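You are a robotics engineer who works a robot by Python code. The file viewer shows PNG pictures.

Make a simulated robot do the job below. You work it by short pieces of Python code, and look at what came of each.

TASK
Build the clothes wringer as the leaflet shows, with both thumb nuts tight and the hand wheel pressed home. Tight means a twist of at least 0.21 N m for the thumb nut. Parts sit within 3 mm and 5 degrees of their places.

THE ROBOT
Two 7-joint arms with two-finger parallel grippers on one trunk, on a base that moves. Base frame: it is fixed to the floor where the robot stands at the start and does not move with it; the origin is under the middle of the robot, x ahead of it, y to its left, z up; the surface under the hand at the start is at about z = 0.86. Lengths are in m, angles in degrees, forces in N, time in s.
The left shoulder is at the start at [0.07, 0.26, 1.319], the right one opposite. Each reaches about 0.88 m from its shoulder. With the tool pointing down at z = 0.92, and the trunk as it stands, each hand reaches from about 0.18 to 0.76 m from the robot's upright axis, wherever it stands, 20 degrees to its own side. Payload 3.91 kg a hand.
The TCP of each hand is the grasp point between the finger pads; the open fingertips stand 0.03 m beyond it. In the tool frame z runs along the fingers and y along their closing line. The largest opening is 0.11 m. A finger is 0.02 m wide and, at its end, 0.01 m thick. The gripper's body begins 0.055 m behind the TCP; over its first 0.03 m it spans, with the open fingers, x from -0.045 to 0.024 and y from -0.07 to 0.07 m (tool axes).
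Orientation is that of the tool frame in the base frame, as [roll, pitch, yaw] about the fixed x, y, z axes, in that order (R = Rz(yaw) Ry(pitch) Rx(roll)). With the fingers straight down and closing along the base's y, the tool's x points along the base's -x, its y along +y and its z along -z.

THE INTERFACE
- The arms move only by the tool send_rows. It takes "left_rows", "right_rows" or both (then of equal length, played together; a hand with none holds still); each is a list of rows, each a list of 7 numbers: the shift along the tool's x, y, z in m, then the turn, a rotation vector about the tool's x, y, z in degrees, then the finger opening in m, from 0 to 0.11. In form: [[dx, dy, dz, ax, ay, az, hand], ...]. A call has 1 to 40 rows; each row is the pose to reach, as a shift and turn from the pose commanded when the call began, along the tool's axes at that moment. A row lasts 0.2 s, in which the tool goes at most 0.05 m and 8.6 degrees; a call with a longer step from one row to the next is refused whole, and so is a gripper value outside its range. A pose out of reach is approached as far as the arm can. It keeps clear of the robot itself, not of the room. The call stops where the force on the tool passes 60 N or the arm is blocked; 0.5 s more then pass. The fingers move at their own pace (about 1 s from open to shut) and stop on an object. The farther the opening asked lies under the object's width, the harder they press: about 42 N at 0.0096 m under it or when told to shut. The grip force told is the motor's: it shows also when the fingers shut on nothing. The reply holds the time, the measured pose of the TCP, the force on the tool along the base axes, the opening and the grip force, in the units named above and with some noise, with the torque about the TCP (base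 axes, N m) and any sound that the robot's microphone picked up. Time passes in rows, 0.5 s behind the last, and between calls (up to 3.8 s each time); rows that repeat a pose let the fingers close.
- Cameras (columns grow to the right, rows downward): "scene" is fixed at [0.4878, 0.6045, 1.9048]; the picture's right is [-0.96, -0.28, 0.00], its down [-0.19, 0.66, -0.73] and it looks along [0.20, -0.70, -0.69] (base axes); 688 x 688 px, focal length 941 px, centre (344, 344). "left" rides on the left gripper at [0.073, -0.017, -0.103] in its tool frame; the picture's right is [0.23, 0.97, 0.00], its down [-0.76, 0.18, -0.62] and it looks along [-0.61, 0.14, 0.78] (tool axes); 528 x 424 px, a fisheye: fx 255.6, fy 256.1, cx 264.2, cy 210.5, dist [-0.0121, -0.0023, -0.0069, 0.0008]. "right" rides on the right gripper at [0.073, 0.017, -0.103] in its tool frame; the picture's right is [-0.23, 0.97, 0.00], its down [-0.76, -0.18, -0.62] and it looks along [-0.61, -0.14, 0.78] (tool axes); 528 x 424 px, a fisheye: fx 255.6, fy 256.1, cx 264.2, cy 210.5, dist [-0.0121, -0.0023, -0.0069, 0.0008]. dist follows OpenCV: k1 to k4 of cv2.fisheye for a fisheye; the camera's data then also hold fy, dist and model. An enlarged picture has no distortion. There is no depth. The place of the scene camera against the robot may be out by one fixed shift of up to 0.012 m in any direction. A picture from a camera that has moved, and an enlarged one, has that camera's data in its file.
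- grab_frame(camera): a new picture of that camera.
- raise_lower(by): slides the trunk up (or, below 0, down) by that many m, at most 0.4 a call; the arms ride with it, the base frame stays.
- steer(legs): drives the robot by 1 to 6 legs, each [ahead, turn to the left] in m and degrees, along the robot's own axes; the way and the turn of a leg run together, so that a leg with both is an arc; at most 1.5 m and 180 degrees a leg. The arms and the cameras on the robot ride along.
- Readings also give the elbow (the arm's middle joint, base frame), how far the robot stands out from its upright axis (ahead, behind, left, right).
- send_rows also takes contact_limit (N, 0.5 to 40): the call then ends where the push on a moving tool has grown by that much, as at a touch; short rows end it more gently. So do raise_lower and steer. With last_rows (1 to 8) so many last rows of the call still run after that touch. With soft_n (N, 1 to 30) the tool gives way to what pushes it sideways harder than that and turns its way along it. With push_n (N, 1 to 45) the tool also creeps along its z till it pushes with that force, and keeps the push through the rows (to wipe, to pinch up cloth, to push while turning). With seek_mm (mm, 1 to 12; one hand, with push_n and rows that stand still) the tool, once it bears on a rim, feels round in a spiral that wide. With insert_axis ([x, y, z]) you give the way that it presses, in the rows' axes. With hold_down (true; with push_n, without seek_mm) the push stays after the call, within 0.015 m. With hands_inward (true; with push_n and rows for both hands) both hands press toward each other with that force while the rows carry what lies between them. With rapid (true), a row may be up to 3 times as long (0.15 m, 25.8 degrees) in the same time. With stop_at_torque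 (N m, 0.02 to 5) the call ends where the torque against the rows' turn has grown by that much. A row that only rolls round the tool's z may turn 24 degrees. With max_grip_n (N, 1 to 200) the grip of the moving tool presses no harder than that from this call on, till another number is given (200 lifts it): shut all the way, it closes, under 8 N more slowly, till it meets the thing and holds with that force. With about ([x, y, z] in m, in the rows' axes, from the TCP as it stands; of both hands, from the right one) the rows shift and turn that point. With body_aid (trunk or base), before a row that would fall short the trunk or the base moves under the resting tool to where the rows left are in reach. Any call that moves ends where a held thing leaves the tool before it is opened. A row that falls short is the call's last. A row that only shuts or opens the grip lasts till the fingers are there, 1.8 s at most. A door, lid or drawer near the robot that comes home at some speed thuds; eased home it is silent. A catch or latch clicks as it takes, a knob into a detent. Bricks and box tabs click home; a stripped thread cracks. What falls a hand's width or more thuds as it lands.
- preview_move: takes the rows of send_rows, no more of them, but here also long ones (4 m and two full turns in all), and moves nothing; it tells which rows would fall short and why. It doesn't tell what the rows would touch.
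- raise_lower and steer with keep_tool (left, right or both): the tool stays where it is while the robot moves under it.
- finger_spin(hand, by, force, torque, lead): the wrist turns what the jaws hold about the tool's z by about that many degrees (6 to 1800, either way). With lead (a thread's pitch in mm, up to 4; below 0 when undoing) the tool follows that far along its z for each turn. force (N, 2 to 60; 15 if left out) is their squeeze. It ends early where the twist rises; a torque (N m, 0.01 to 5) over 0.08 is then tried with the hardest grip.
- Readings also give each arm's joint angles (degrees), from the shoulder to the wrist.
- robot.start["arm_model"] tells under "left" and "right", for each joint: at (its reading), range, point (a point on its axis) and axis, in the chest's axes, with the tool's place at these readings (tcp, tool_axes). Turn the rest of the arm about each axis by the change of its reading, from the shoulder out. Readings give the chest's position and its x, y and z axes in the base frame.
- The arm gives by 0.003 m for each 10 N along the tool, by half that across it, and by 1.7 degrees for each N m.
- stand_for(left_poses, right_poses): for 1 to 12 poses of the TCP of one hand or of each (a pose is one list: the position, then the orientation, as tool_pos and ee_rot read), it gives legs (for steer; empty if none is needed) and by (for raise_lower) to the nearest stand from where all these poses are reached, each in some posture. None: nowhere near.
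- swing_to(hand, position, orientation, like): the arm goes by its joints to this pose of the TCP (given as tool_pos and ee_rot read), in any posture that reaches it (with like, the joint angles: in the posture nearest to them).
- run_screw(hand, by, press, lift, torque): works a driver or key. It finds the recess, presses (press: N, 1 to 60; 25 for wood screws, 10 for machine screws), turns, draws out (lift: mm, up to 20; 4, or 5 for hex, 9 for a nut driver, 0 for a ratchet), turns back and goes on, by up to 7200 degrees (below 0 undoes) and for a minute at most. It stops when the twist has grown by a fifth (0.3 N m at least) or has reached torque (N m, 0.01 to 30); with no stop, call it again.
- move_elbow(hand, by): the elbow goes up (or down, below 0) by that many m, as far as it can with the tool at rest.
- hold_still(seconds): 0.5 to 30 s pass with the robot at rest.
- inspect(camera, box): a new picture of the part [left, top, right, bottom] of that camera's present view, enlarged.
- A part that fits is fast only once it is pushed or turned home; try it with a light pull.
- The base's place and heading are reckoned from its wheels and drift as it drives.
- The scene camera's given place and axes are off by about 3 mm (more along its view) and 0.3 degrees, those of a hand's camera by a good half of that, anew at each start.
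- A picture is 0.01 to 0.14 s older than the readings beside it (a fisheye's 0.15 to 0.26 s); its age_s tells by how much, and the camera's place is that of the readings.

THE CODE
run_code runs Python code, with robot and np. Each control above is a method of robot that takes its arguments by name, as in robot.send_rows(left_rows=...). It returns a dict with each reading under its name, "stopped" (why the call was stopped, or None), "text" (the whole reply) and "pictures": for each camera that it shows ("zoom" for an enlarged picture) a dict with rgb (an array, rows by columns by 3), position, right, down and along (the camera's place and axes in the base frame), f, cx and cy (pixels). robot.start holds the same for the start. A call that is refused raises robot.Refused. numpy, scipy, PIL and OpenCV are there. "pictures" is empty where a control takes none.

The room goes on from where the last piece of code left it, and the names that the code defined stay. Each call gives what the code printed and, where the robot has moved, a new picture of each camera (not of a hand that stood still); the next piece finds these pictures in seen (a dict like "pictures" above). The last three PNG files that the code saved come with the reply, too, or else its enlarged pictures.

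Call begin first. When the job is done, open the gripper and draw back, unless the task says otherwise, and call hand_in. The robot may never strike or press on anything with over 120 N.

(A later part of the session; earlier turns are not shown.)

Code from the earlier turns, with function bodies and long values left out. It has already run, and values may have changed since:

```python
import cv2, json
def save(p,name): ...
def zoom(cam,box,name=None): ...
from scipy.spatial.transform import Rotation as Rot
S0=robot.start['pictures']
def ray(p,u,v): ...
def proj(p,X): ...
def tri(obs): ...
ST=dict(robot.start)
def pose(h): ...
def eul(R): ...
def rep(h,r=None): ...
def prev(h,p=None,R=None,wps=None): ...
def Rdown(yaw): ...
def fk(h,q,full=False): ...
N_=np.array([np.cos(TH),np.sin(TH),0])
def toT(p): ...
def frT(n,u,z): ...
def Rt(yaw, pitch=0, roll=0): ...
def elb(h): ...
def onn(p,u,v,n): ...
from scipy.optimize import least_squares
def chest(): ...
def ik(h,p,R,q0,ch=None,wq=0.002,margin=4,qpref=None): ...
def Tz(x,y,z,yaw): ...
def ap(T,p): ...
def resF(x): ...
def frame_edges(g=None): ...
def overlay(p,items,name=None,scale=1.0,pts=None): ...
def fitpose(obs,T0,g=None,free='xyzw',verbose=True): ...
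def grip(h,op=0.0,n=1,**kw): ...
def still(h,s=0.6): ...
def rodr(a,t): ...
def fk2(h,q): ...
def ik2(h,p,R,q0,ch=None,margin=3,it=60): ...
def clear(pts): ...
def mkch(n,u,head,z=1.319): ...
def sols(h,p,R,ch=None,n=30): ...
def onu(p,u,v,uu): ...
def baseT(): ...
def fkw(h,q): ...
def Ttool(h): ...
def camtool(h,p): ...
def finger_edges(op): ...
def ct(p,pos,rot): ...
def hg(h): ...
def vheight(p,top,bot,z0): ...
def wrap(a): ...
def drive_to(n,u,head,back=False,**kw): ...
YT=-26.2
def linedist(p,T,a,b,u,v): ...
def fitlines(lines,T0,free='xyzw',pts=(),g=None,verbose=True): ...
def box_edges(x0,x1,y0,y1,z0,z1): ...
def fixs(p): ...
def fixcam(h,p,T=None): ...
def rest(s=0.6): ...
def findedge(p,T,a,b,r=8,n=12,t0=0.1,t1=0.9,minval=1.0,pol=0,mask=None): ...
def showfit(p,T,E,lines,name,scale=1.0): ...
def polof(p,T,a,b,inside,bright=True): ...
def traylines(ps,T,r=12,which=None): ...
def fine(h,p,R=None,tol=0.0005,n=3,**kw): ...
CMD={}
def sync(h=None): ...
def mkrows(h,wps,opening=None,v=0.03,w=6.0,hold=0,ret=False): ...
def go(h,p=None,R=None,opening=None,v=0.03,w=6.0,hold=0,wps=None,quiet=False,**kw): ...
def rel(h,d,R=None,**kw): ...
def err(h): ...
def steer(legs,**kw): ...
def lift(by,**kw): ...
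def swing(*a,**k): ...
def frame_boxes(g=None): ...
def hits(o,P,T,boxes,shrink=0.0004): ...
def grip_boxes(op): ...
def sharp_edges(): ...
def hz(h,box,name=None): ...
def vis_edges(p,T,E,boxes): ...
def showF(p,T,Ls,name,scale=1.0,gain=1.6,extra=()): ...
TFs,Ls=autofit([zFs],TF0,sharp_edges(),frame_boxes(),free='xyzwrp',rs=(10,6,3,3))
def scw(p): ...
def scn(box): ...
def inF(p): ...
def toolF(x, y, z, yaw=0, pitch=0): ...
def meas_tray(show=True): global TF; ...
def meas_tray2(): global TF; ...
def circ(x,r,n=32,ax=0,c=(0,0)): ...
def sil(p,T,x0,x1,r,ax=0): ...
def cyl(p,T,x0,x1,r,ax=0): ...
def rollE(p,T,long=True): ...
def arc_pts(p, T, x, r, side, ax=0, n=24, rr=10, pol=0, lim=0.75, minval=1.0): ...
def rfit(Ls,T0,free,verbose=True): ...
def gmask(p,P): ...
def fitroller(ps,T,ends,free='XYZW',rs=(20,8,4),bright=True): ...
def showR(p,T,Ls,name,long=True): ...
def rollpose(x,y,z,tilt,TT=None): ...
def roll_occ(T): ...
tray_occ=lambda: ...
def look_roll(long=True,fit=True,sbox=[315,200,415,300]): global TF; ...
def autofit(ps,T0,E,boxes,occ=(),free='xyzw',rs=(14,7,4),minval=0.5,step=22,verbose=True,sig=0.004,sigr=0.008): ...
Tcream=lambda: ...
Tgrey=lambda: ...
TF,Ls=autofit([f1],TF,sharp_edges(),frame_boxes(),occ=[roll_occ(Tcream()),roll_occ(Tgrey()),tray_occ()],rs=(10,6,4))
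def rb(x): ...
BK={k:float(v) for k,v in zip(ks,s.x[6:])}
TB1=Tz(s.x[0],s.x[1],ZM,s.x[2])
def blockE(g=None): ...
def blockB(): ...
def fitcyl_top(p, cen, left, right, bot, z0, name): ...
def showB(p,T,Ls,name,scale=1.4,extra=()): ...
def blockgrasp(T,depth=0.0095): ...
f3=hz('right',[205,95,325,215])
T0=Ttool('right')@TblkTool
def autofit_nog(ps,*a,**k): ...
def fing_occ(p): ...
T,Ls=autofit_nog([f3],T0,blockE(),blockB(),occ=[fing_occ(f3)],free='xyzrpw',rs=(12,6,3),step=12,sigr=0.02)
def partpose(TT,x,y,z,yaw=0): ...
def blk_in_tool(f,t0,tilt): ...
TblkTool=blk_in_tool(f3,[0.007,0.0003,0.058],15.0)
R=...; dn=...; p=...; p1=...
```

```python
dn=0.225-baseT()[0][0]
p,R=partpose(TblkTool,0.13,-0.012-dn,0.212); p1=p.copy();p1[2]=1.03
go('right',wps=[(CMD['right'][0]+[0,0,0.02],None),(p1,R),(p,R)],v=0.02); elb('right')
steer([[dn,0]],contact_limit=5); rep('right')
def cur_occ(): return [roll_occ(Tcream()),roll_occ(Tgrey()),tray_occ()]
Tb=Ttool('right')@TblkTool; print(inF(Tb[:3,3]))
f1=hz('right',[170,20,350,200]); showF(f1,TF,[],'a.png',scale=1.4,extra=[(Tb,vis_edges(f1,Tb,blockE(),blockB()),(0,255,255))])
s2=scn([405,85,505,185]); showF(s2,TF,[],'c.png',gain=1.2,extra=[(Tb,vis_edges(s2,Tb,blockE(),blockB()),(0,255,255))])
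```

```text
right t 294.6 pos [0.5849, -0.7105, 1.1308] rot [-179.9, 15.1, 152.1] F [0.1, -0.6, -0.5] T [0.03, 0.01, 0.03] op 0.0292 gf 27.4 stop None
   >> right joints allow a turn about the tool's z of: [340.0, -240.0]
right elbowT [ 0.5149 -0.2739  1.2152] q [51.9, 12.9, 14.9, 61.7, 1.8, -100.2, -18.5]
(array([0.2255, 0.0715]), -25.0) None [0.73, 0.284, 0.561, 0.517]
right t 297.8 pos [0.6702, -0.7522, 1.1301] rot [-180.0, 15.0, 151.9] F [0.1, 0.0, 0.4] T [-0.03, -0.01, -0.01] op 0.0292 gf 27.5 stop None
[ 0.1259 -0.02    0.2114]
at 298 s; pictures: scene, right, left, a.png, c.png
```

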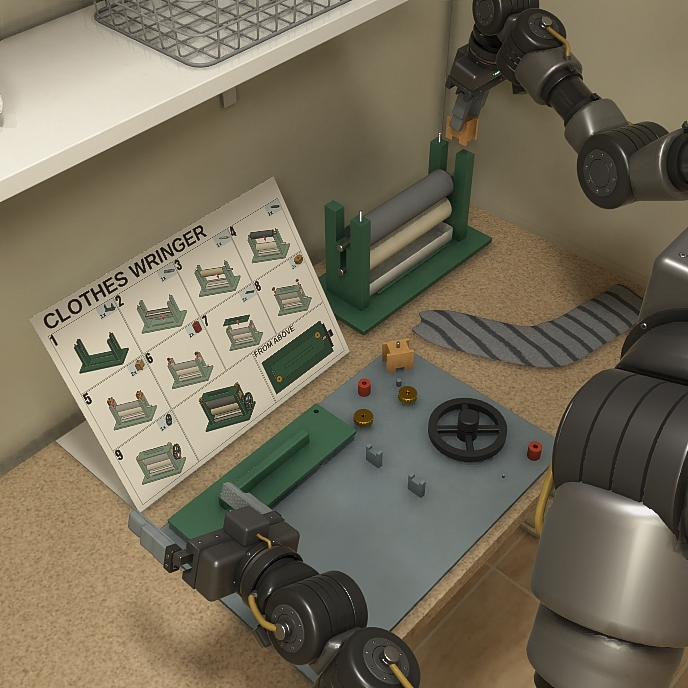

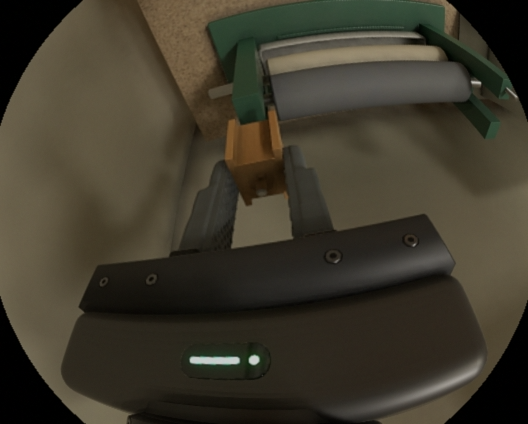

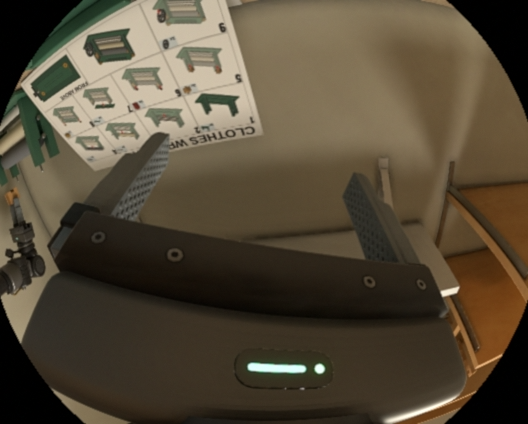

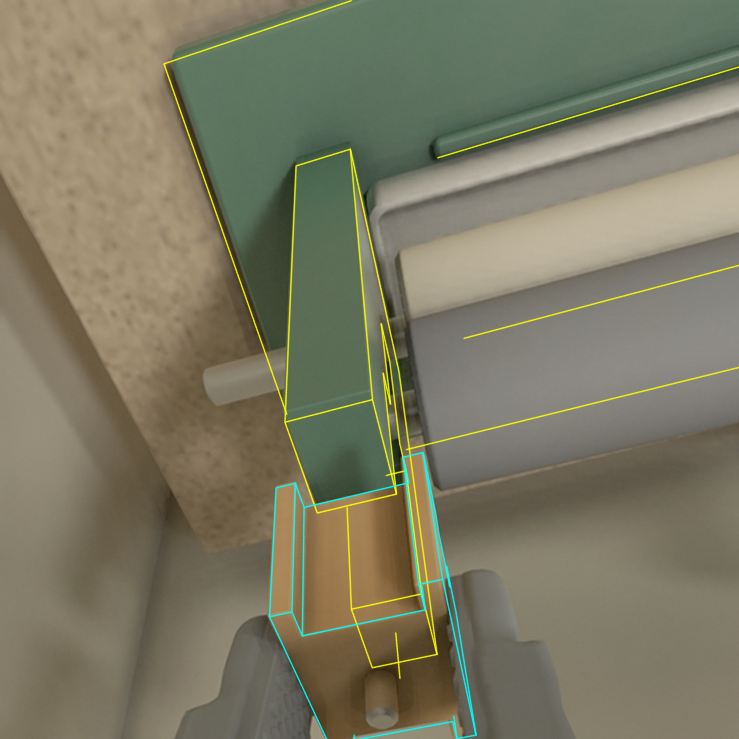

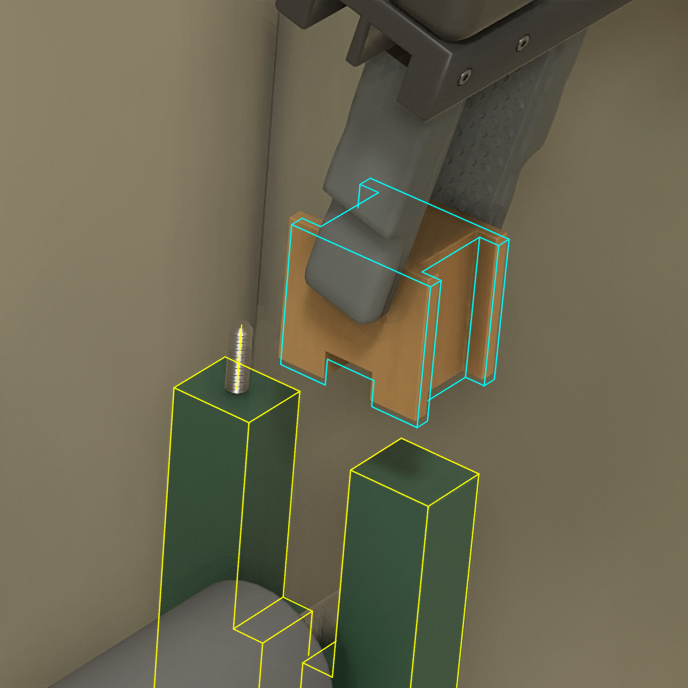

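```python
def track(items,S,rs=(12,6,3),step=14,minval=0.6,verbose=True):
    S=np.array(S,float); x=np.zeros(len(S))
    for r in rs:
        data=[]
        for it in items:
            p=it['p'];T=it['T'](x); oc=[(T,it.get('B',[]),0.0004)]+[(a,b,-0.0008) for a,b in it.get('occ',lambda x:[])(x)]
            mask=lambda p,P:any(hits(p['position'],P,a,b,s) for a,b,s in oc)
            Ls=[];D=[];AA=[];BB=[]
            for a,b in(it['E'](p,T) if callable(it['E']) else it['E']):
                A,B=ap(T,a),ap(T,b)
                if min((A-p['position'])@p['along'],(B-p['position'])@p['along'])<0.0: continue
                Lp=min(np.linalg.norm(proj(p,A)-proj(p,B)),900)
                if Lp<it.get('minlen',14): continue
                m=min(0.5,6/Lp); uv=findedge(p,T,a,b,r=r,n=max(1,int(Lp/step)),t0=m,t1=1-m,minval=minval,mask=mask)
                if uv: Ls.append((p,(a,b),uv))
                for u,v in uv: D.append(ray(p,u,v)[1]);AA.append(a);BB.append(b)
            it['Ls']=Ls
            if D: data.append((it,np.array(D),np.array(AA),np.array(BB)))
        c=max(0.8,r/5)
        def f0(x):
            out=[]
            for it,D,AA,BB in data:
                T=it['T'](x);O=it['p']['position']; n=np.cross(AA@T[:3,:3].T+T[:3,3]-O,BB@T[:3,:3].T+T[:3,3]-O); n/=np.linalg.norm(n,axis=1)[:,None]
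                out.append((n*D).sum(1)*it['p']['f'])
            return out
        def f(x):
            e=np.concatenate(f0(x)); return np.r_[np.sign(e)*c*np.sqrt(np.log1p((e/c)**2)),x/S]
        s=least_squares(f,x,x_scale=0.005); x=s.x
    if verbose: print('x',(x*1000).round(1),'sd',(np.sqrt(np.diag(np.linalg.inv(s.jac.T@s.jac)))*1000).round(1),[(len(e),int((np.abs(e)<1.5).sum())) for e in f0(x)])
    return x
def dT(T,d,w=0):
    M=T.copy();M[:3,3]+=d;M[:3,:3]=Rot.from_rotvec([0,0,w]).as_matrix()@T[:3,:3];return M
def drawit(its,x,name,scale=1.0,gain=1.3):
    p=its[0]['p'];q=dict(p); q['rgb']=(255*np.clip(p['rgb']/255.,0,1)**(1/gain)).astype(np.uint8); L=[]
    for it,col in zip(its,[(255,255,0),(0,255,255),(255,0,255)]):
        T=it['T'](x);E=it['E'](p,T) if callable(it['E']) else it['E']; L.append((T,vis_edges(p,T,E,it.get('B',[])),col))
    im=overlay(q,L,scale=scale)
    for it in its:
        for _,_,uv in it.get('Ls',[]):
            for u,v in uv: cv2.circle(im,(int(round(u*scale)),int(round(v*scale))),2,(255,0,0),-1)
    save(im,name)
EXTRA=[]  # (pose in frame, boxes) of parts already built in
def sbox(P,half):
    u,v=proj(scw(S0['scene']),P); u=min(max(u,half),688-half); v=min(max(v,half),688-half); return [int(u-half),int(v-half),int(u+half),int(v+half)]
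def meas_block(hboxes=([170,20,350,200],),half=50,rs=(12,6,3),sb=0.0008,sf=0.003):
    global TF,TblkTool
    Tt=Ttool('right'); TF0_=TF.copy(); M0=TblkTool.copy()
    fF=lambda x:dT(TF0_,x[:3],x[3]); fB=lambda x:Tt@dT(M0,x[4:7]); toS=lambda x:TFs@np.linalg.inv(fF(x))
    hs=[hz('right',b) for b in hboxes]; s=fixs(zoom('scene',sbox(ap(Tt@M0,[0,0,0.01]),half)))
    built=lambda x:[(fF(x)@a,b) for a,b in EXTRA]+cur_occ()
    items=[]
    for h in hs: items+=[dict(p=h,T=fF,E=sharp_edges(),B=frame_boxes(),occ=lambda x:[(fB(x),blockB()),fing_occ(hs[0])]+built(x)),dict(p=h,T=fB,E=blockE(),B=blockB(),occ=lambda x:[fing_occ(hs[0]),(fF(x),frame_boxes())])]
    items.append(dict(p=s,T=lambda x:toS(x)@fB(x),E=blockE(),B=blockB(),occ=lambda x:[(toS(x)@Tt,fing_occ(hs[0])[1]),(TFs,frame_boxes()),(toS(x)@cur_occ()[1][0],cur_occ()[1][1])]))
    x=track(items,[sf,sf,sf,.006,sb,sb,sb],rs=rs)
    drawit(items[:2],x,'a.png',1.4); drawit([dict(p=s,T=lambda x:TFs,E=frame_edges(),B=frame_boxes()),items[-1]],x,'c.png')
    TF=fF(x); TblkTool=dT(M0,x[4:7]); M=np.linalg.inv(TF)@Tt@TblkTool
    print('block in frame',(M[:3,3]*1000).round(1),'rot',np.round(eul(M[:3,:3]),2)); return M
M=meas_block(hboxes=([170,20,350,200],[400,0,528,150]))
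```

```text
x [-0.5  0.1 -2.2 -0.2 -0.1 -0.1  0.4] sd [0.1 0.1 0.3 1.  0.2 0.1 0.3] [(45, 42), (46, 33), (75, 75), (76, 75)]
block in frame [125.9 -19.3 213.3] rot [-0.    0.   -0.24]
at 298 s; pictures: a.png, c.png
```

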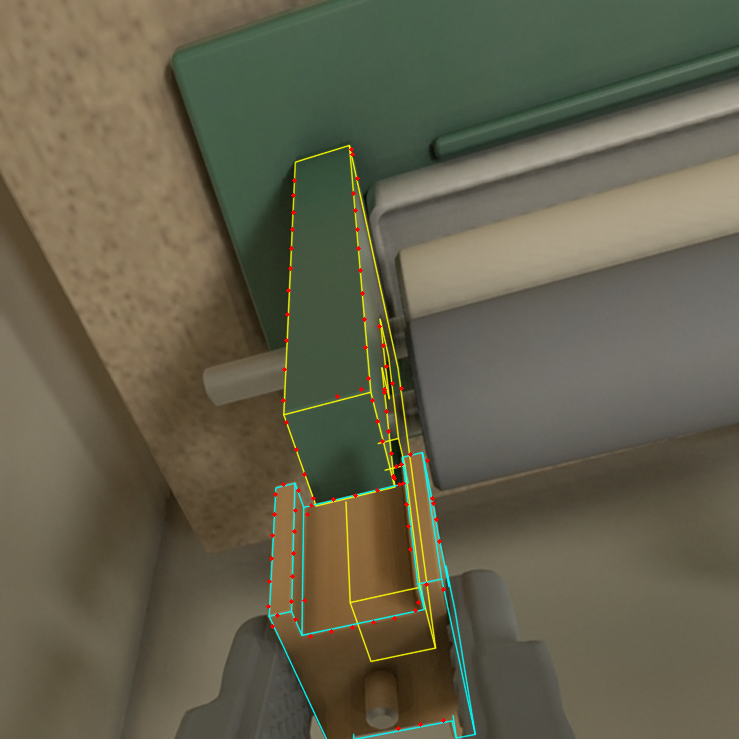

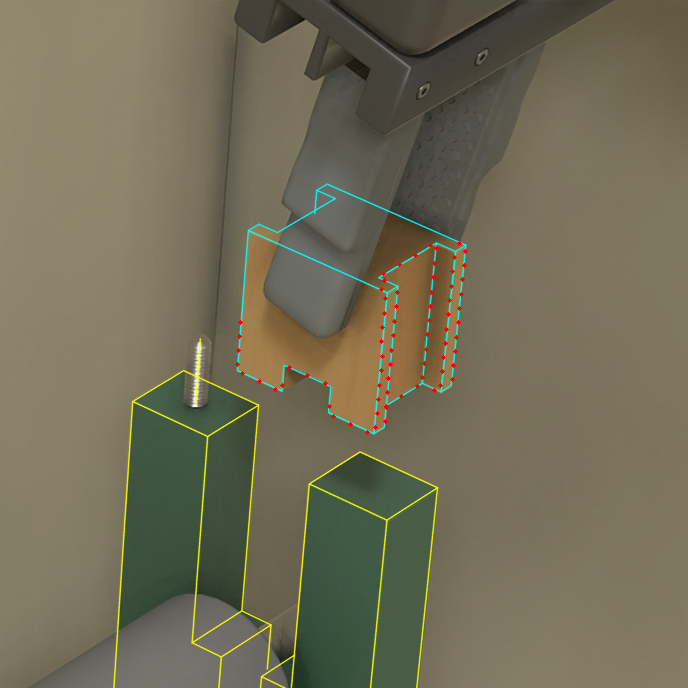

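```python
p,R=partpose(TblkTool,0.13,0,0.205); p2,_=partpose(TblkTool,0.13,0,0.189); p3,_=partpose(TblkTool,0.13,0,0.120)
prev('right',wps=[(p,R),(p2,R),(p3,R)]); print(ik2('right',p3,R,ST['right_joint angles'])[:2])
go('right',wps=[(p,R),(p2,R)],v=0.004,contact_limit=4); rest(); err('right')
M=meas_block(rs=(8,5,3),sb=0.0003,sf=0.0015)
```

```text
every row is in reach
(array([ 52.3068,  13.304 ,  16.0418,  43.0765,   1.3291, -82.1296, -19.3928]), np.float64(4.236601214933205e-05))
right t 300.4 pos [0.6862, -0.764, 1.1076] rot [-180.0, 15.0, 151.9] F [0.2, -0.7, -0.4] T [0.02, -0.02, 0.01] op 0.0292 gf 27.5 stop None
   >> right joints allow a turn about the tool's z of: [260.0, -220.0]
   meas-cmd mm [0.8 0.6 2. ] deg [-0.    0.   -0.24]
x [ 1.   1.4  2.1 -0.9  0.   0.  -0.1] sd [0.3 0.3 0.3 2.8 0.1 0.1 0.2] [(52, 49), (52, 35), (71, 69)]
block in frame [130.7   0.3 188.9] rot [-0.    0.   -0.19]
at 301 s; pictures: scene, right, a.png, c.png
```

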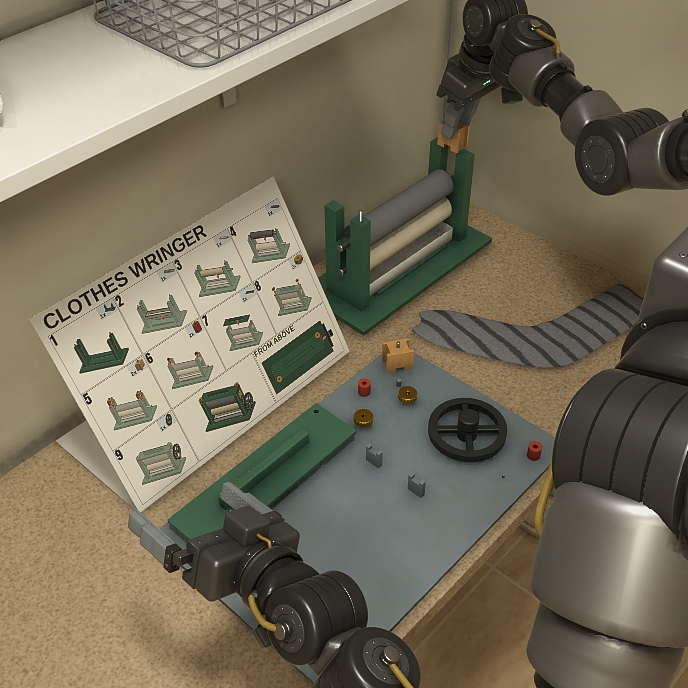

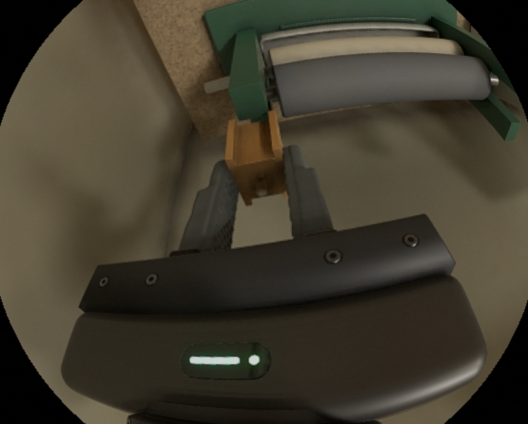

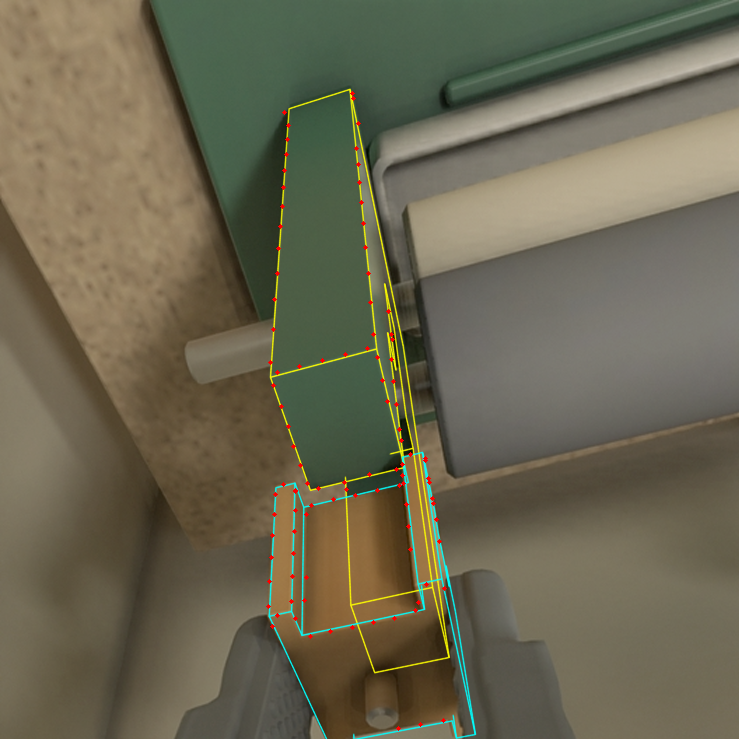

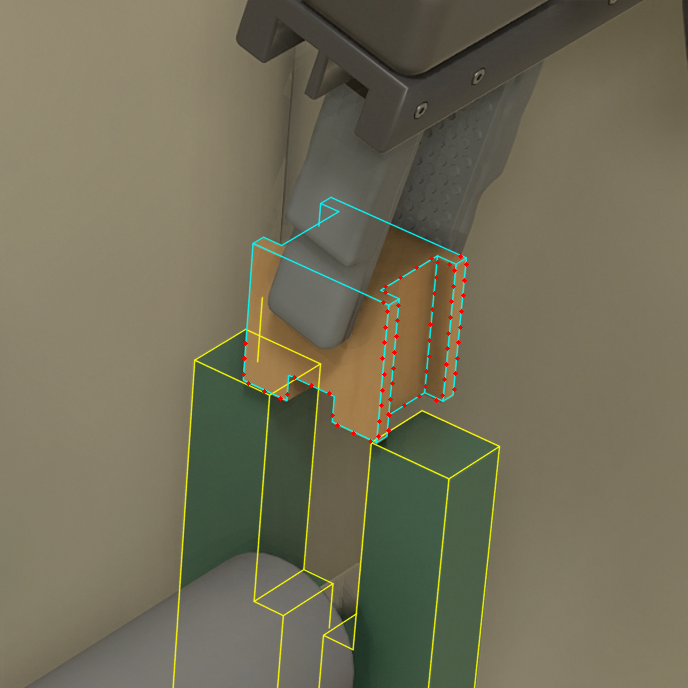

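```python
def relF(d,**kw): return rel('right',TF[:3,:3]@np.asarray(d,float),**kw)
def FF(h='right'):
    F=TF[:3,:3].T@np.array(ST[h+'_force']); Tq=TF[:3,:3].T@np.array(ST[h+'_ft_torque']); print('   F frame',F.round(1),'T frame',Tq.round(2)); return F,Tq
relF([-0.0006,-0.0002,-0.001],v=0.001,quiet=True)
relF([0,0,-0.010],v=0.001,contact_limit=4); still('right'); FF()
M=meas_block(rs=(8,5,3),sb=0.0003,sf=0.0015)
```

```text
right t 303.3 pos [0.6862, -0.7631, 1.1019] rot [-180.0, 15.0, 151.9] F [-0.2, -0.3, 0.3] T [-0.02, 0.01, -0.01] op 0.0292 gf 27.5 stop stopped in row 6 (right hand): the force on the tool changed by as much as was asked; the commanded pose now lies on the row's line, as far along as the tool got
   >> right joints allow a turn about the tool's z of: [260.0, -220.0] | stopped in row 6 (right hand): the force on the tool changed by as much as was asked; the commanded pose now lies on the row's line, as far along as the tool got
right t 303.9 pos [0.6863, -0.7635, 1.1019] rot [-180.0, 15.0, 151.9] F [-0.4, -0.4, -0.7] T [0.02, 0.01, 0.02] op 0.0292 gf 27.4 stop None
   F frame [ 0.5 -0.2 -0.7] T frame [-0.02  0.01  0.02]
x [-0.3  0.1 -1.8 -1.   0.1  0.1 -0.2] sd [0.3 0.3 0.3 2.9 0.1 0.1 0.2] [(55, 51), (45, 29), (66, 65)]
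block in frame [129.9   0.3 185. ] rot [-0.    0.   -0.13]
at 304 s; pictures: scene, right, a.png, c.png
```

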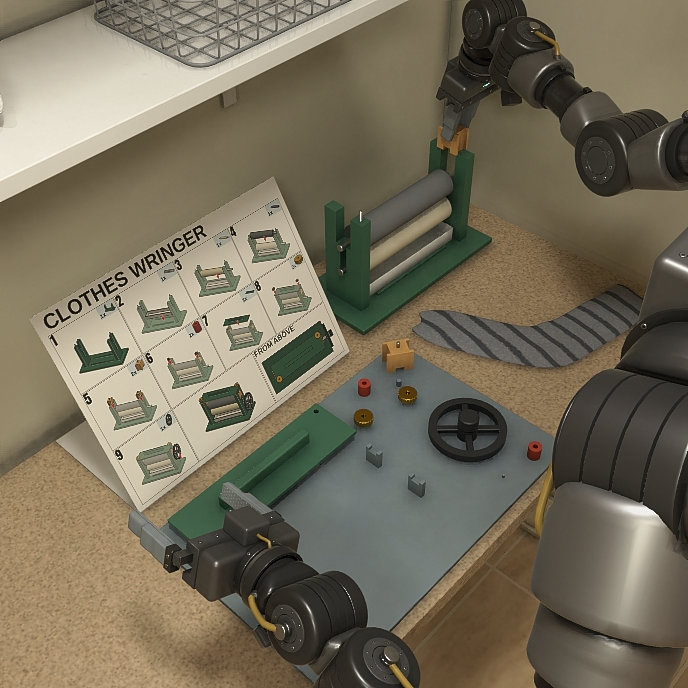

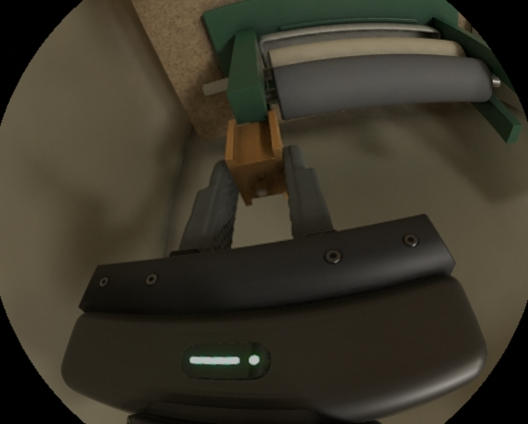

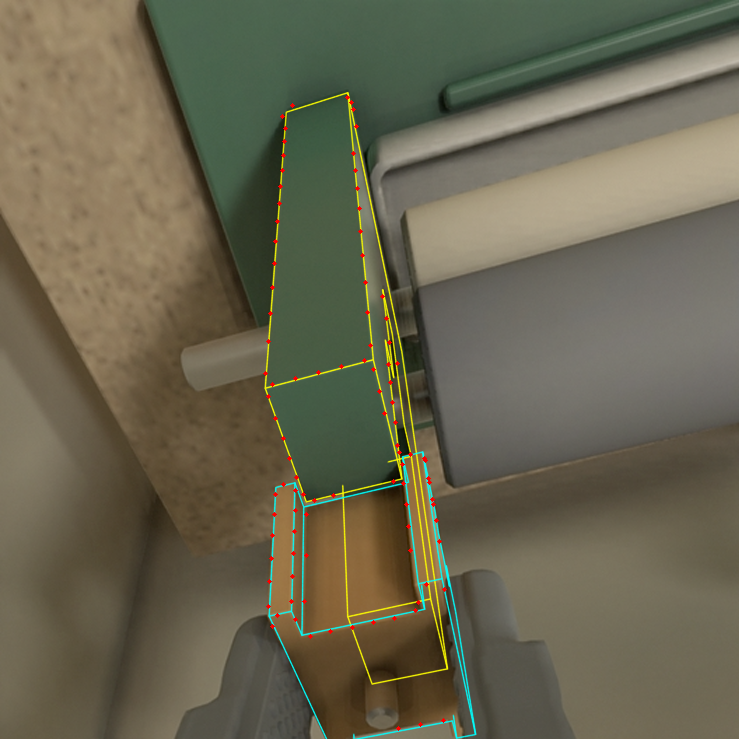

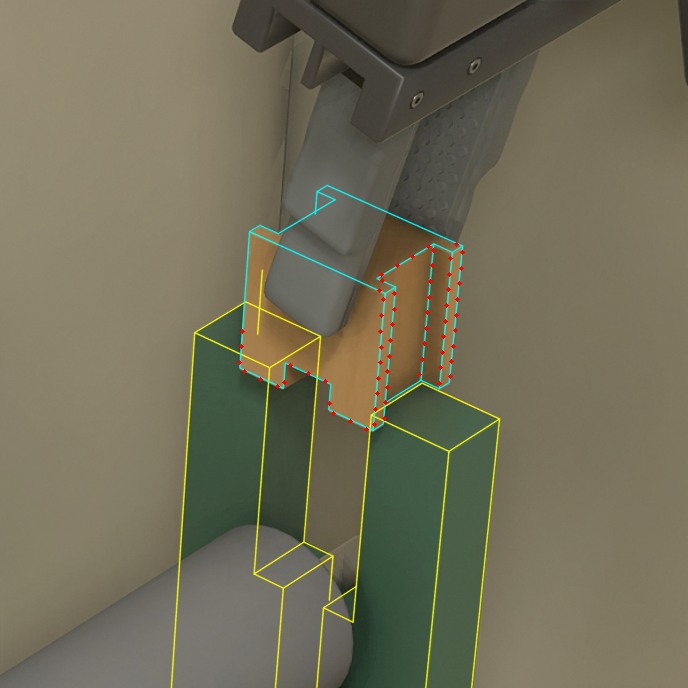

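```python
relF([0,-0.0005,0.0],v=0.001,quiet=True); rest()
r=relF([0,0,-0.008],v=0.001,contact_limit=5); still('right'); FF()
M=meas_block(rs=(8,5,3),sb=0.0003,sf=0.0015)
```

```text
right t 306.8 pos [0.6852, -0.7637, 1.0953] rot [-179.9, 15.0, 151.9] F [-1.3, -1.3, -0.2] T [-0.06, 0.08, 0.0] op 0.0292 gf 27.3 stop None
   >> right joints allow a turn about the tool's z of: [260.0, -220.0]
right t 307.4 pos [0.6853, -0.7636, 1.0953] rot [-179.9, 15.0, 151.9] F [0.2, -1.1, 0.2] T [-0.08, 0.04, 0.02] op 0.0292 gf 27.2 stop None
   F frame [0.9 0.7 0.2] T frame [ 0.   -0.09  0.02]
x [-0.7 -0.8  1.5  0.   0.1 -0.1  0.1] sd [0.3 0.3 0.3 2.9 0.1 0.1 0.2] [(58, 58), (41, 33), (60, 56)]
block in frame [129.7  -0.4 176.8] rot [ 0.   -0.1  -0.16]
at 307 s; pictures: scene, right, a.png, c.png
```

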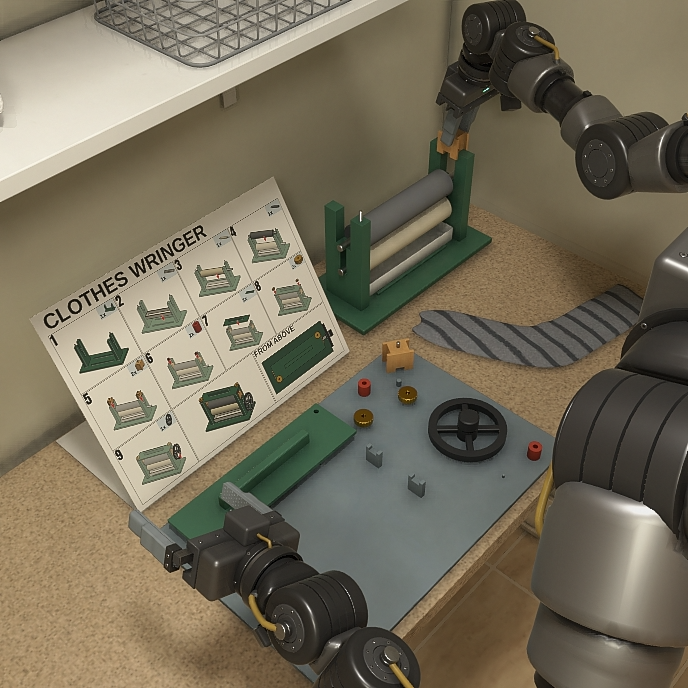

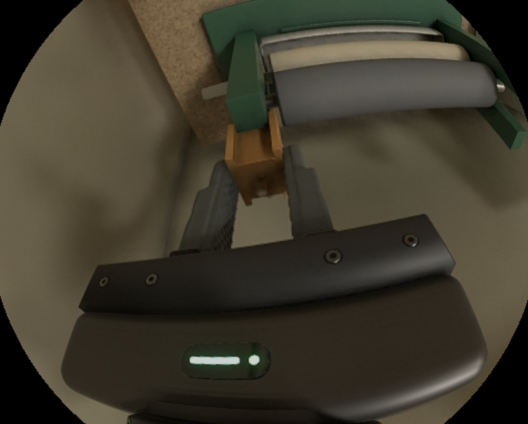

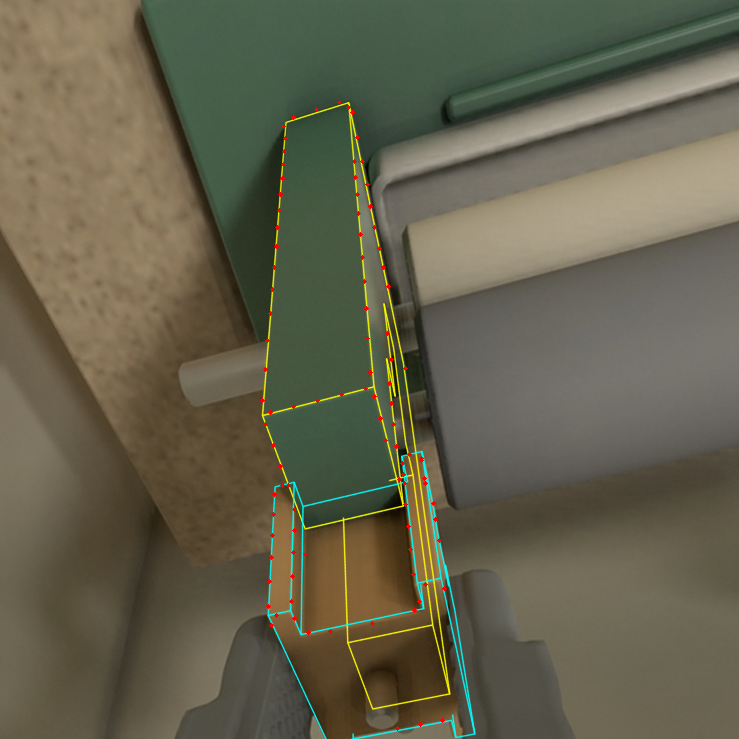

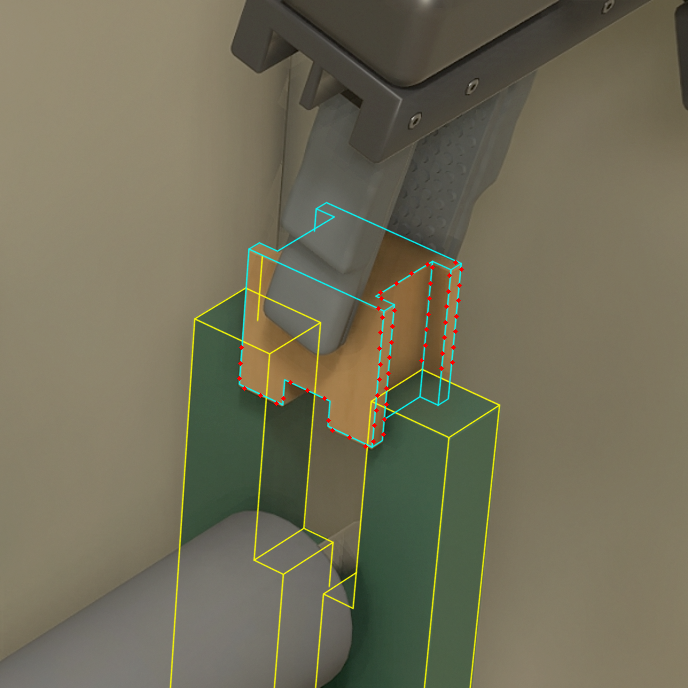

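```python
r=relF([0.0002,0.0002,-0.042],v=0.002,contact_limit=6); still('right'); FF()
if not r['stopped']:
    r=relF([0,0,-0.014],v=0.001,contact_limit=5); still('right'); FF()
print(inF((Ttool('right')@TblkTool)[:3,3]))
s2=scn(sbox(ap(TF,[.13,0,.155]),50)); Tg=TF@Tz(.13,0,.1246,0); showF(s2,TF,[],'c.png',gain=1.2,extra=[(Tg,vis_edges(s2,Tg,blockE(),blockB()),(0,255,255))])
```

```text
right t 312.2 pos [0.6861, -0.7641, 1.0536] rot [-180.0, 15.0, 151.9] F [-0.3, 0.9, -0.1] T [0.01, -0.03, 0.0] op 0.0292 gf 27.4 stop None
   >> right joints allow a turn about the tool's z of: [250.0, -210.0]
right t 312.8 pos [0.6861, -0.7641, 1.0537] rot [-180.0, 15.0, 151.9] F [-0.1, 0.0, 0.7] T [0.01, 0.02, -0.04] op 0.0292 gf 27.7 stop None
   F frame [ 0.  -0.1  0.7] T frame [-0.02 -0.   -0.04]
right t 315.9 pos [0.6854, -0.7633, 1.045] rot [-180.0, 15.1, 151.9] F [0.4, -0.4, 1.2] T [-0.04, -0.03, -0.03] op 0.0292 gf 27.6 stop stopped in row 13 (right hand): the force on the tool changed by as much as was asked; the commanded pose now lies on the row's line, as far along as the tool got
   >> right joints allow a turn about the tool's z of: [250.0, -210.0] | stopped in row 13 (right hand): the force on the tool changed by as much as was asked; the commanded pose now lies on the row's line, as far along as the tool got
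right t 316.5 pos [0.6854, -0.7632, 1.045] rot [-180.0, 15.0, 151.9] F [-0.5, -0.8, 1.6] T [-0.07, -0.01, 0.02] op 0.0292 gf 27.2 stop None
   F frame [ 0.9 -0.1  1.6] T frame [ 0.04 -0.06  0.02]
[ 0.1292 -0.0005  0.1265]
at 316 s; pictures: scene, right, c.png
```

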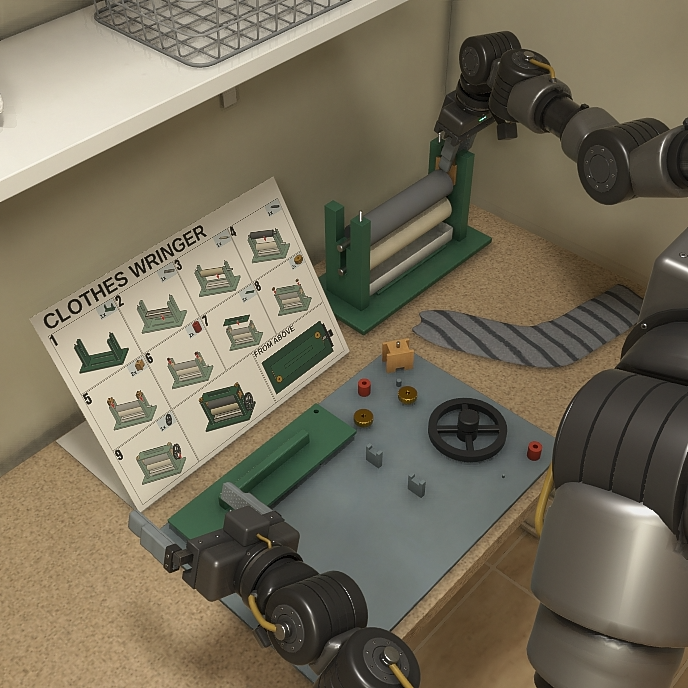

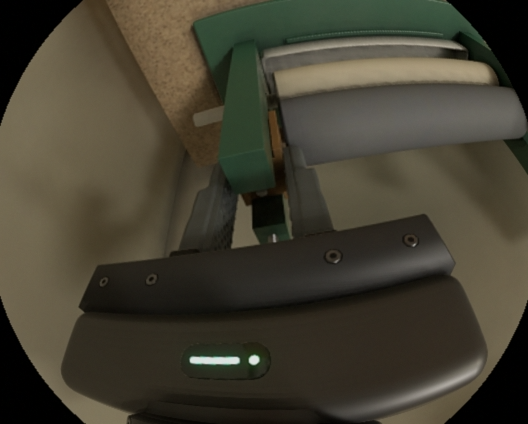

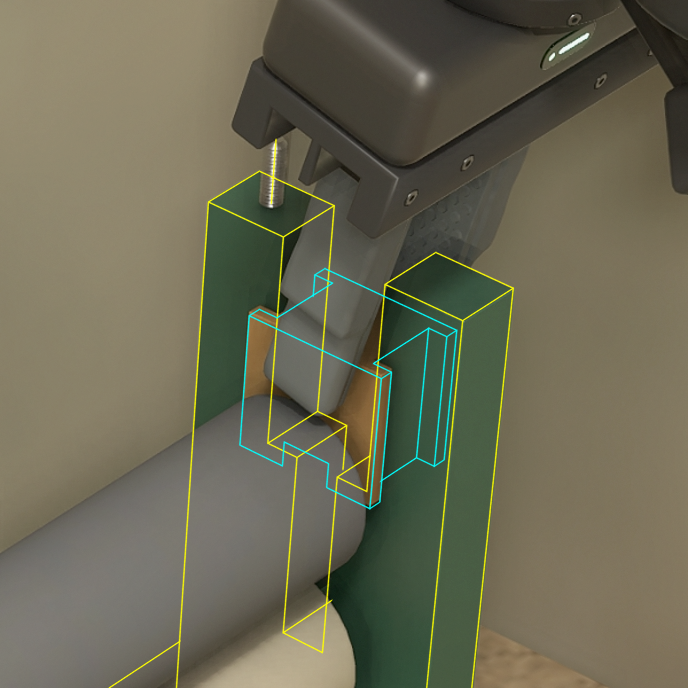

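```python
relF([0,0,0.001],v=0.001,quiet=True)
grip('right',0.040,2)
relF([0,0,0.05],v=0.008,contact_limit=5); rest()
EXTRA=[(Tz(.13,0,.125,0),blockB())]
def check_block(xs):
    s2=scn(sbox(ap(TF,[xs*.13,0,.155]),45)); Tg=TF@Tz(xs*.13,0,.125,0)
    it=dict(p=s2,T=lambda x:dT(Tg,x),E=blockE(),B=blockB(),occ=lambda x:[(TF,frame_boxes()),(Tgrey(),[((-.111,-.025,-.025),(.111,.025,.025))]),(Ttool('right'),grip_boxes(0.04))])
    x=track([it],[.0005,.0005,.005],rs=(8,4,3)); print('block in frame',(inF(dT(Tg,x)[:3,3])*1000).round(1)); drawit([it],x,'c.png')
check_block(1)
```

```text
right t 317.9 pos [0.6858, -0.7634, 1.0451] rot [-180.0, 15.0, 151.9] F [0.6, 0.1, 0.6] T [-0.02, -0.02, -0.02] op 0.0403 gf 0.1 stop None
   >> right joints allow a turn about the tool's z of: [250.0, -210.0]
right t 320.3 pos [0.6876, -0.7628, 1.0953] rot [-180.0, 15.0, 151.9] F [0.7, 0.4, 0.0] T [-0.01, 0.01, 0.03] op 0.0403 gf 0.1 stop None
   >> right joints allow a turn about the tool's z of: [260.0, -220.0]
x [0.1 0.1 0.1] sd [0.1 0.5 0.3] [(34, 29)]
block in frame [129.9   0.1 125.1]
at 321 s; pictures: scene, right, c.png
```

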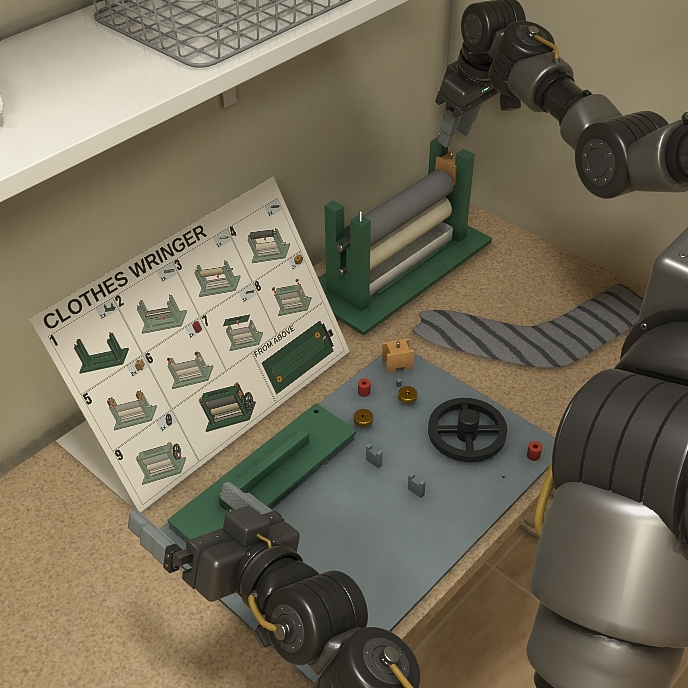

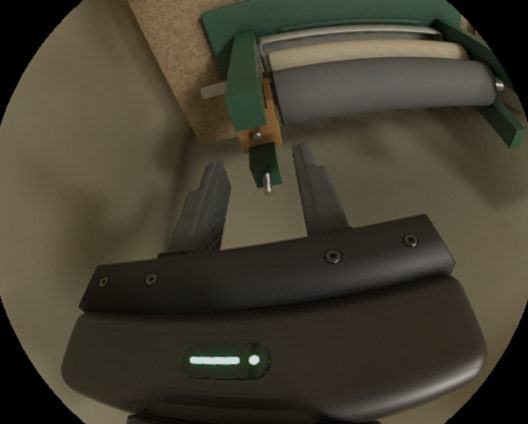

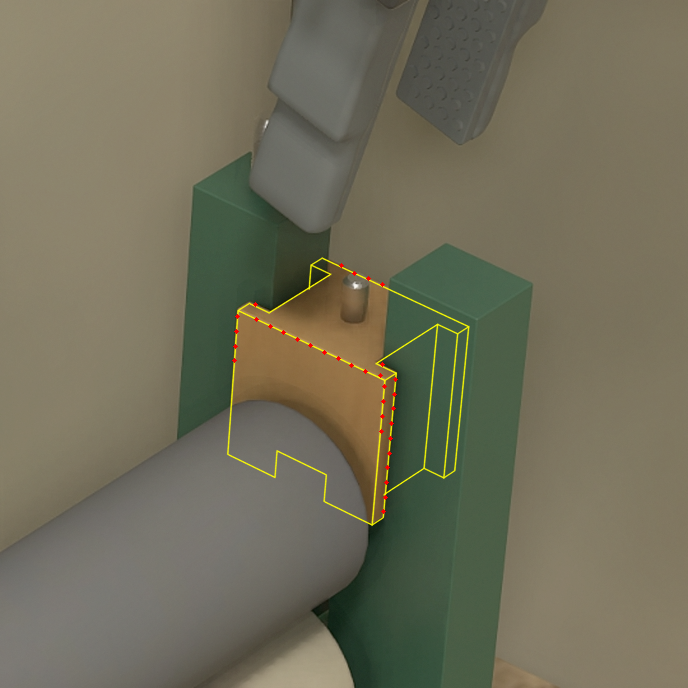

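```python
steer([[-0.09,0]])
yb=eul(TB1[:3,:3])[2]+90
ph=TB1[:3,3]+[0,0,0.038+0.07]-0.012*np.array([np.cos(np.radians(yb)),np.sin(np.radians(yb)),0])
p1=CMD['right'][0]-0.04*N_; p1[2]=1.03
wps=[(p1,None),(frT(0.79,-0.2,1.01),Rt(0,15)),(ph,Rt(yb,15))]
r=prev('right',wps=wps)
if 'every row' in r['text']:
    go('right',wps=wps,opening=0.045,v=0.02,w=6); rest(); elb('right')
    f1=hz('right',[195,60,335,200]); showB(f1,TB1,[],'a.png')
```

```text
(array([0.1338, 0.0684]), -25.1) None [0.749, 0.284, 0.561, 0.521]
every row is in reach
right t 328.0 pos [0.6867, -0.4176, 0.9756] rot [-179.9, 14.7, -151.3] F [-0.3, 0.7, -0.1] T [-0.02, 0.01, -0.02] op 0.0452 gf 0.0 stop None
   >> right joints allow a turn about the tool's z of: [170.0, -280.0]
right elbowT [ 0.4655 -0.1315  1.1427] q [38.1, -8.9, 8.0, 61.0, -17.4, -89.8, -38.1]
at 329 s; pictures: scene, right, left, a.png
```

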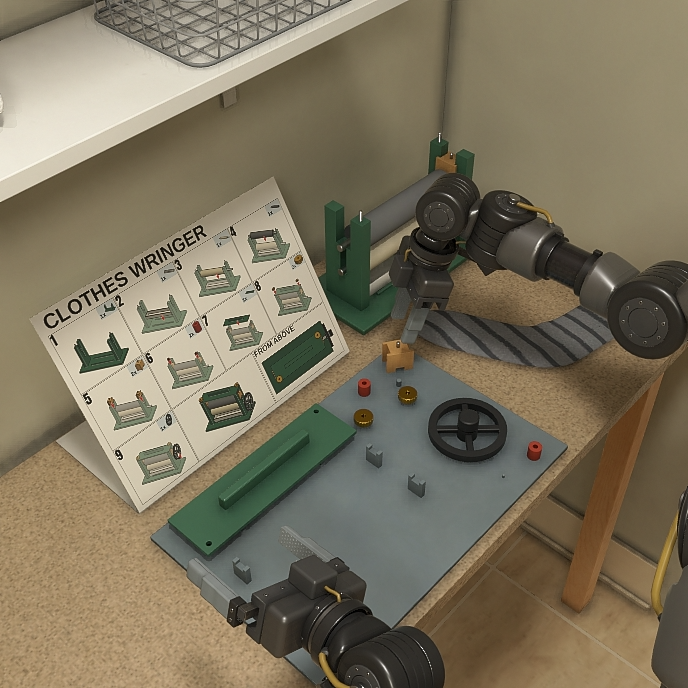

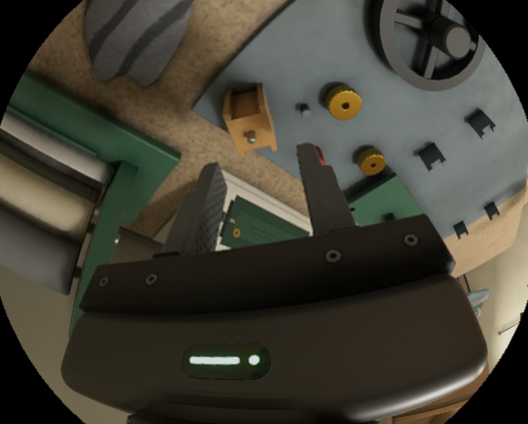

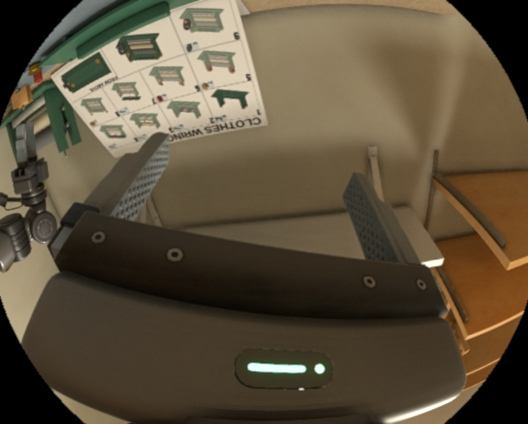

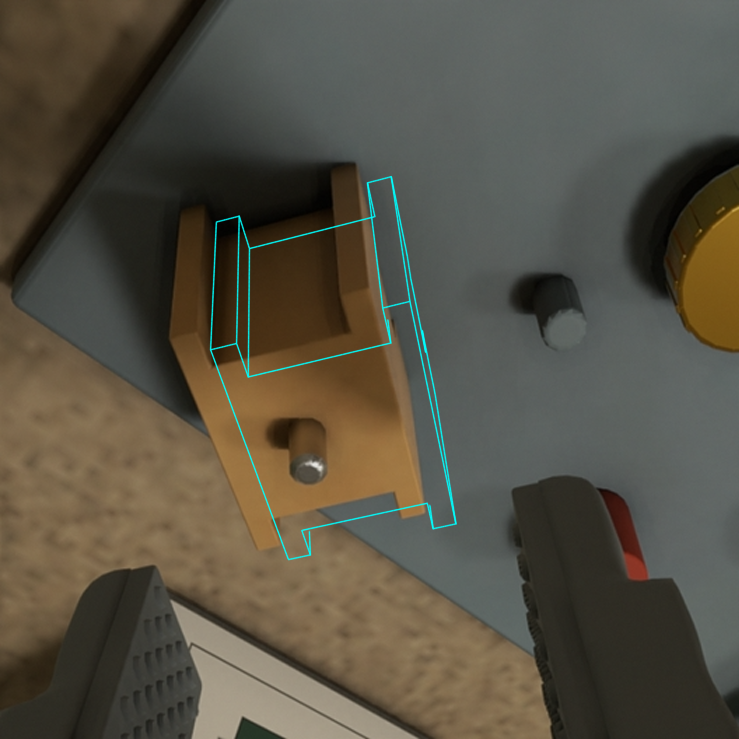

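```python
ob=[(f1,e,u/1.4,v/1.4) for e,u,v in[('hx,-hy,h',170,340),('-hx,-hy,h',368,288),('hx,-hy,0',181,209),('-hx,-hy,0',355,162),('hx,hy,h',258,551),('-hx,hy,h',425,512),('fx,-wy,h',211,367),('-fx,-wy,h',350,333)]]
T=fitpose(ob,TB1,BK); T,Ls=autofit([f1],T,blockE(),blockB(),rs=(4,3),step=12,sigr=0.03)
p,R=blockgrasp(T,0.008)
go('right',p+[0,0,0.025],R,opening=0.042,v=0.01); rest(); err('right')
f2=hz('right',[195,90,335,230]); T,Ls=autofit([f2],T,blockE(),blockB(),rs=(10,5,3),step=12,sigr=0.03); showB(f2,T,Ls,'b.png'); TB1h=T
p,R=blockgrasp(T,0.008)
go('right',p,R,v=0.004,contact_limit=4); rest(); err('right')
grip('right',0.0,3); rest(); rep('right')
M=np.linalg.inv(Ttool('right'))@T; print(M)
rel('right',[0,0,0.05],v=0.01); rest()
f3=hz('right',[205,95,325,215]); TblkTool=blk_in_tool(f3,M[:3,3],np.degrees(np.arcsin(M[2,1])))
```

```text
pose [ 0.6983 -0.4173  0.8662] [  0.     0.   -60.56] T [ 0.8108 -0.0661  0.8662] res [-0.1 -0.6  0.6 -0.3 -0.3  2.1  0.   1.1 -0.1 -0.   0.2  0.8 -1.4 -0.5  1.  -2. ]
pose [ 0.6986 -0.4172  0.8656] [  0.     0.   -60.31] shift [ 0.3  0.1 -0.6  4.4] sd [0.2 0.1 0.3 2.2] n 120 inl 113 med 0.56
right t 329.5 pos [0.6922, -0.4216, 0.9492] rot [-180.0, 14.7, -150.4] F [-0.3, 0.7, -0.2] T [0.03, 0.02, 0.01] op 0.042 gf 0.1 stop None
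   >> right joints allow a turn about the tool's z of: [360.0, -270.0]
   meas-cmd mm [-0.7 -1.  -0.4] deg [-0.15  0.26 -0.09]
pose [ 0.6989 -0.4167  0.8654] [  0.     0.   -60.44] shift [ 0.3  0.5 -0.2 -2.2] sd [0.1 0.1 0.2 1.8] n 140 inl 122 med 0.66
right t 332.0 pos [0.6922, -0.42, 0.9238] rot [-180.0, 14.6, -150.3] F [0.8, -0.4, -0.2] T [0.03, 0.01, 0.03] op 0.042 gf 0.1 stop None
   >> right joints allow a turn about the tool's z of: [360.0, -270.0]
   meas-cmd mm [-0.9 -0.1 -0.5] deg [-0.15  0.26  0.14]
right t 334.2 pos [0.6923, -0.42, 0.924] rot [-179.9, 15.1, -150.3] F [0.1, 0.1, 0.2] T [-0.01, -0.01, 0.02] op 0.0292 gf 24.6 stop None
   >> right joints allow a turn about the tool's z of: [360.0, -270.0]
right t 334.8 pos [0.6923, -0.4199, 0.9239] rot [-179.9, 15.1, -150.3] F [-0.3, -0.2, 0.6] T [0.01, 0.0, 0.01] op 0.0292 gf 24.9 stop None
[[ 0.0023 -0.9655 -0.2605  0.0082]
 [-1.     -0.0019 -0.0017 -0.0004]
 [ 0.0011  0.2605 -0.9655  0.0584]
 [ 0.      0.      0.      1.    ]]
right t 336.3 pos [0.6939, -0.4201, 0.9758] rot [-179.9, 15.1, -150.3] F [-0.6, -1.3, 0.4] T [0.0, -0.01, -0.02] op 0.0292 gf 25.0 stop None
   >> right joints allow a turn about the tool's z of: [180.0, -280.0]
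pose [ 0.701 -0.417  0.919] [ -0.    -0.1  -60.33] shift [0.5 0.1 1.8] sd [0.1 0.  0.1] n 127 inl 90 med 0.65
[ 0.0073 -0.0005  0.0568]
at 337 s; pictures: scene, right, b.png, a.png
```

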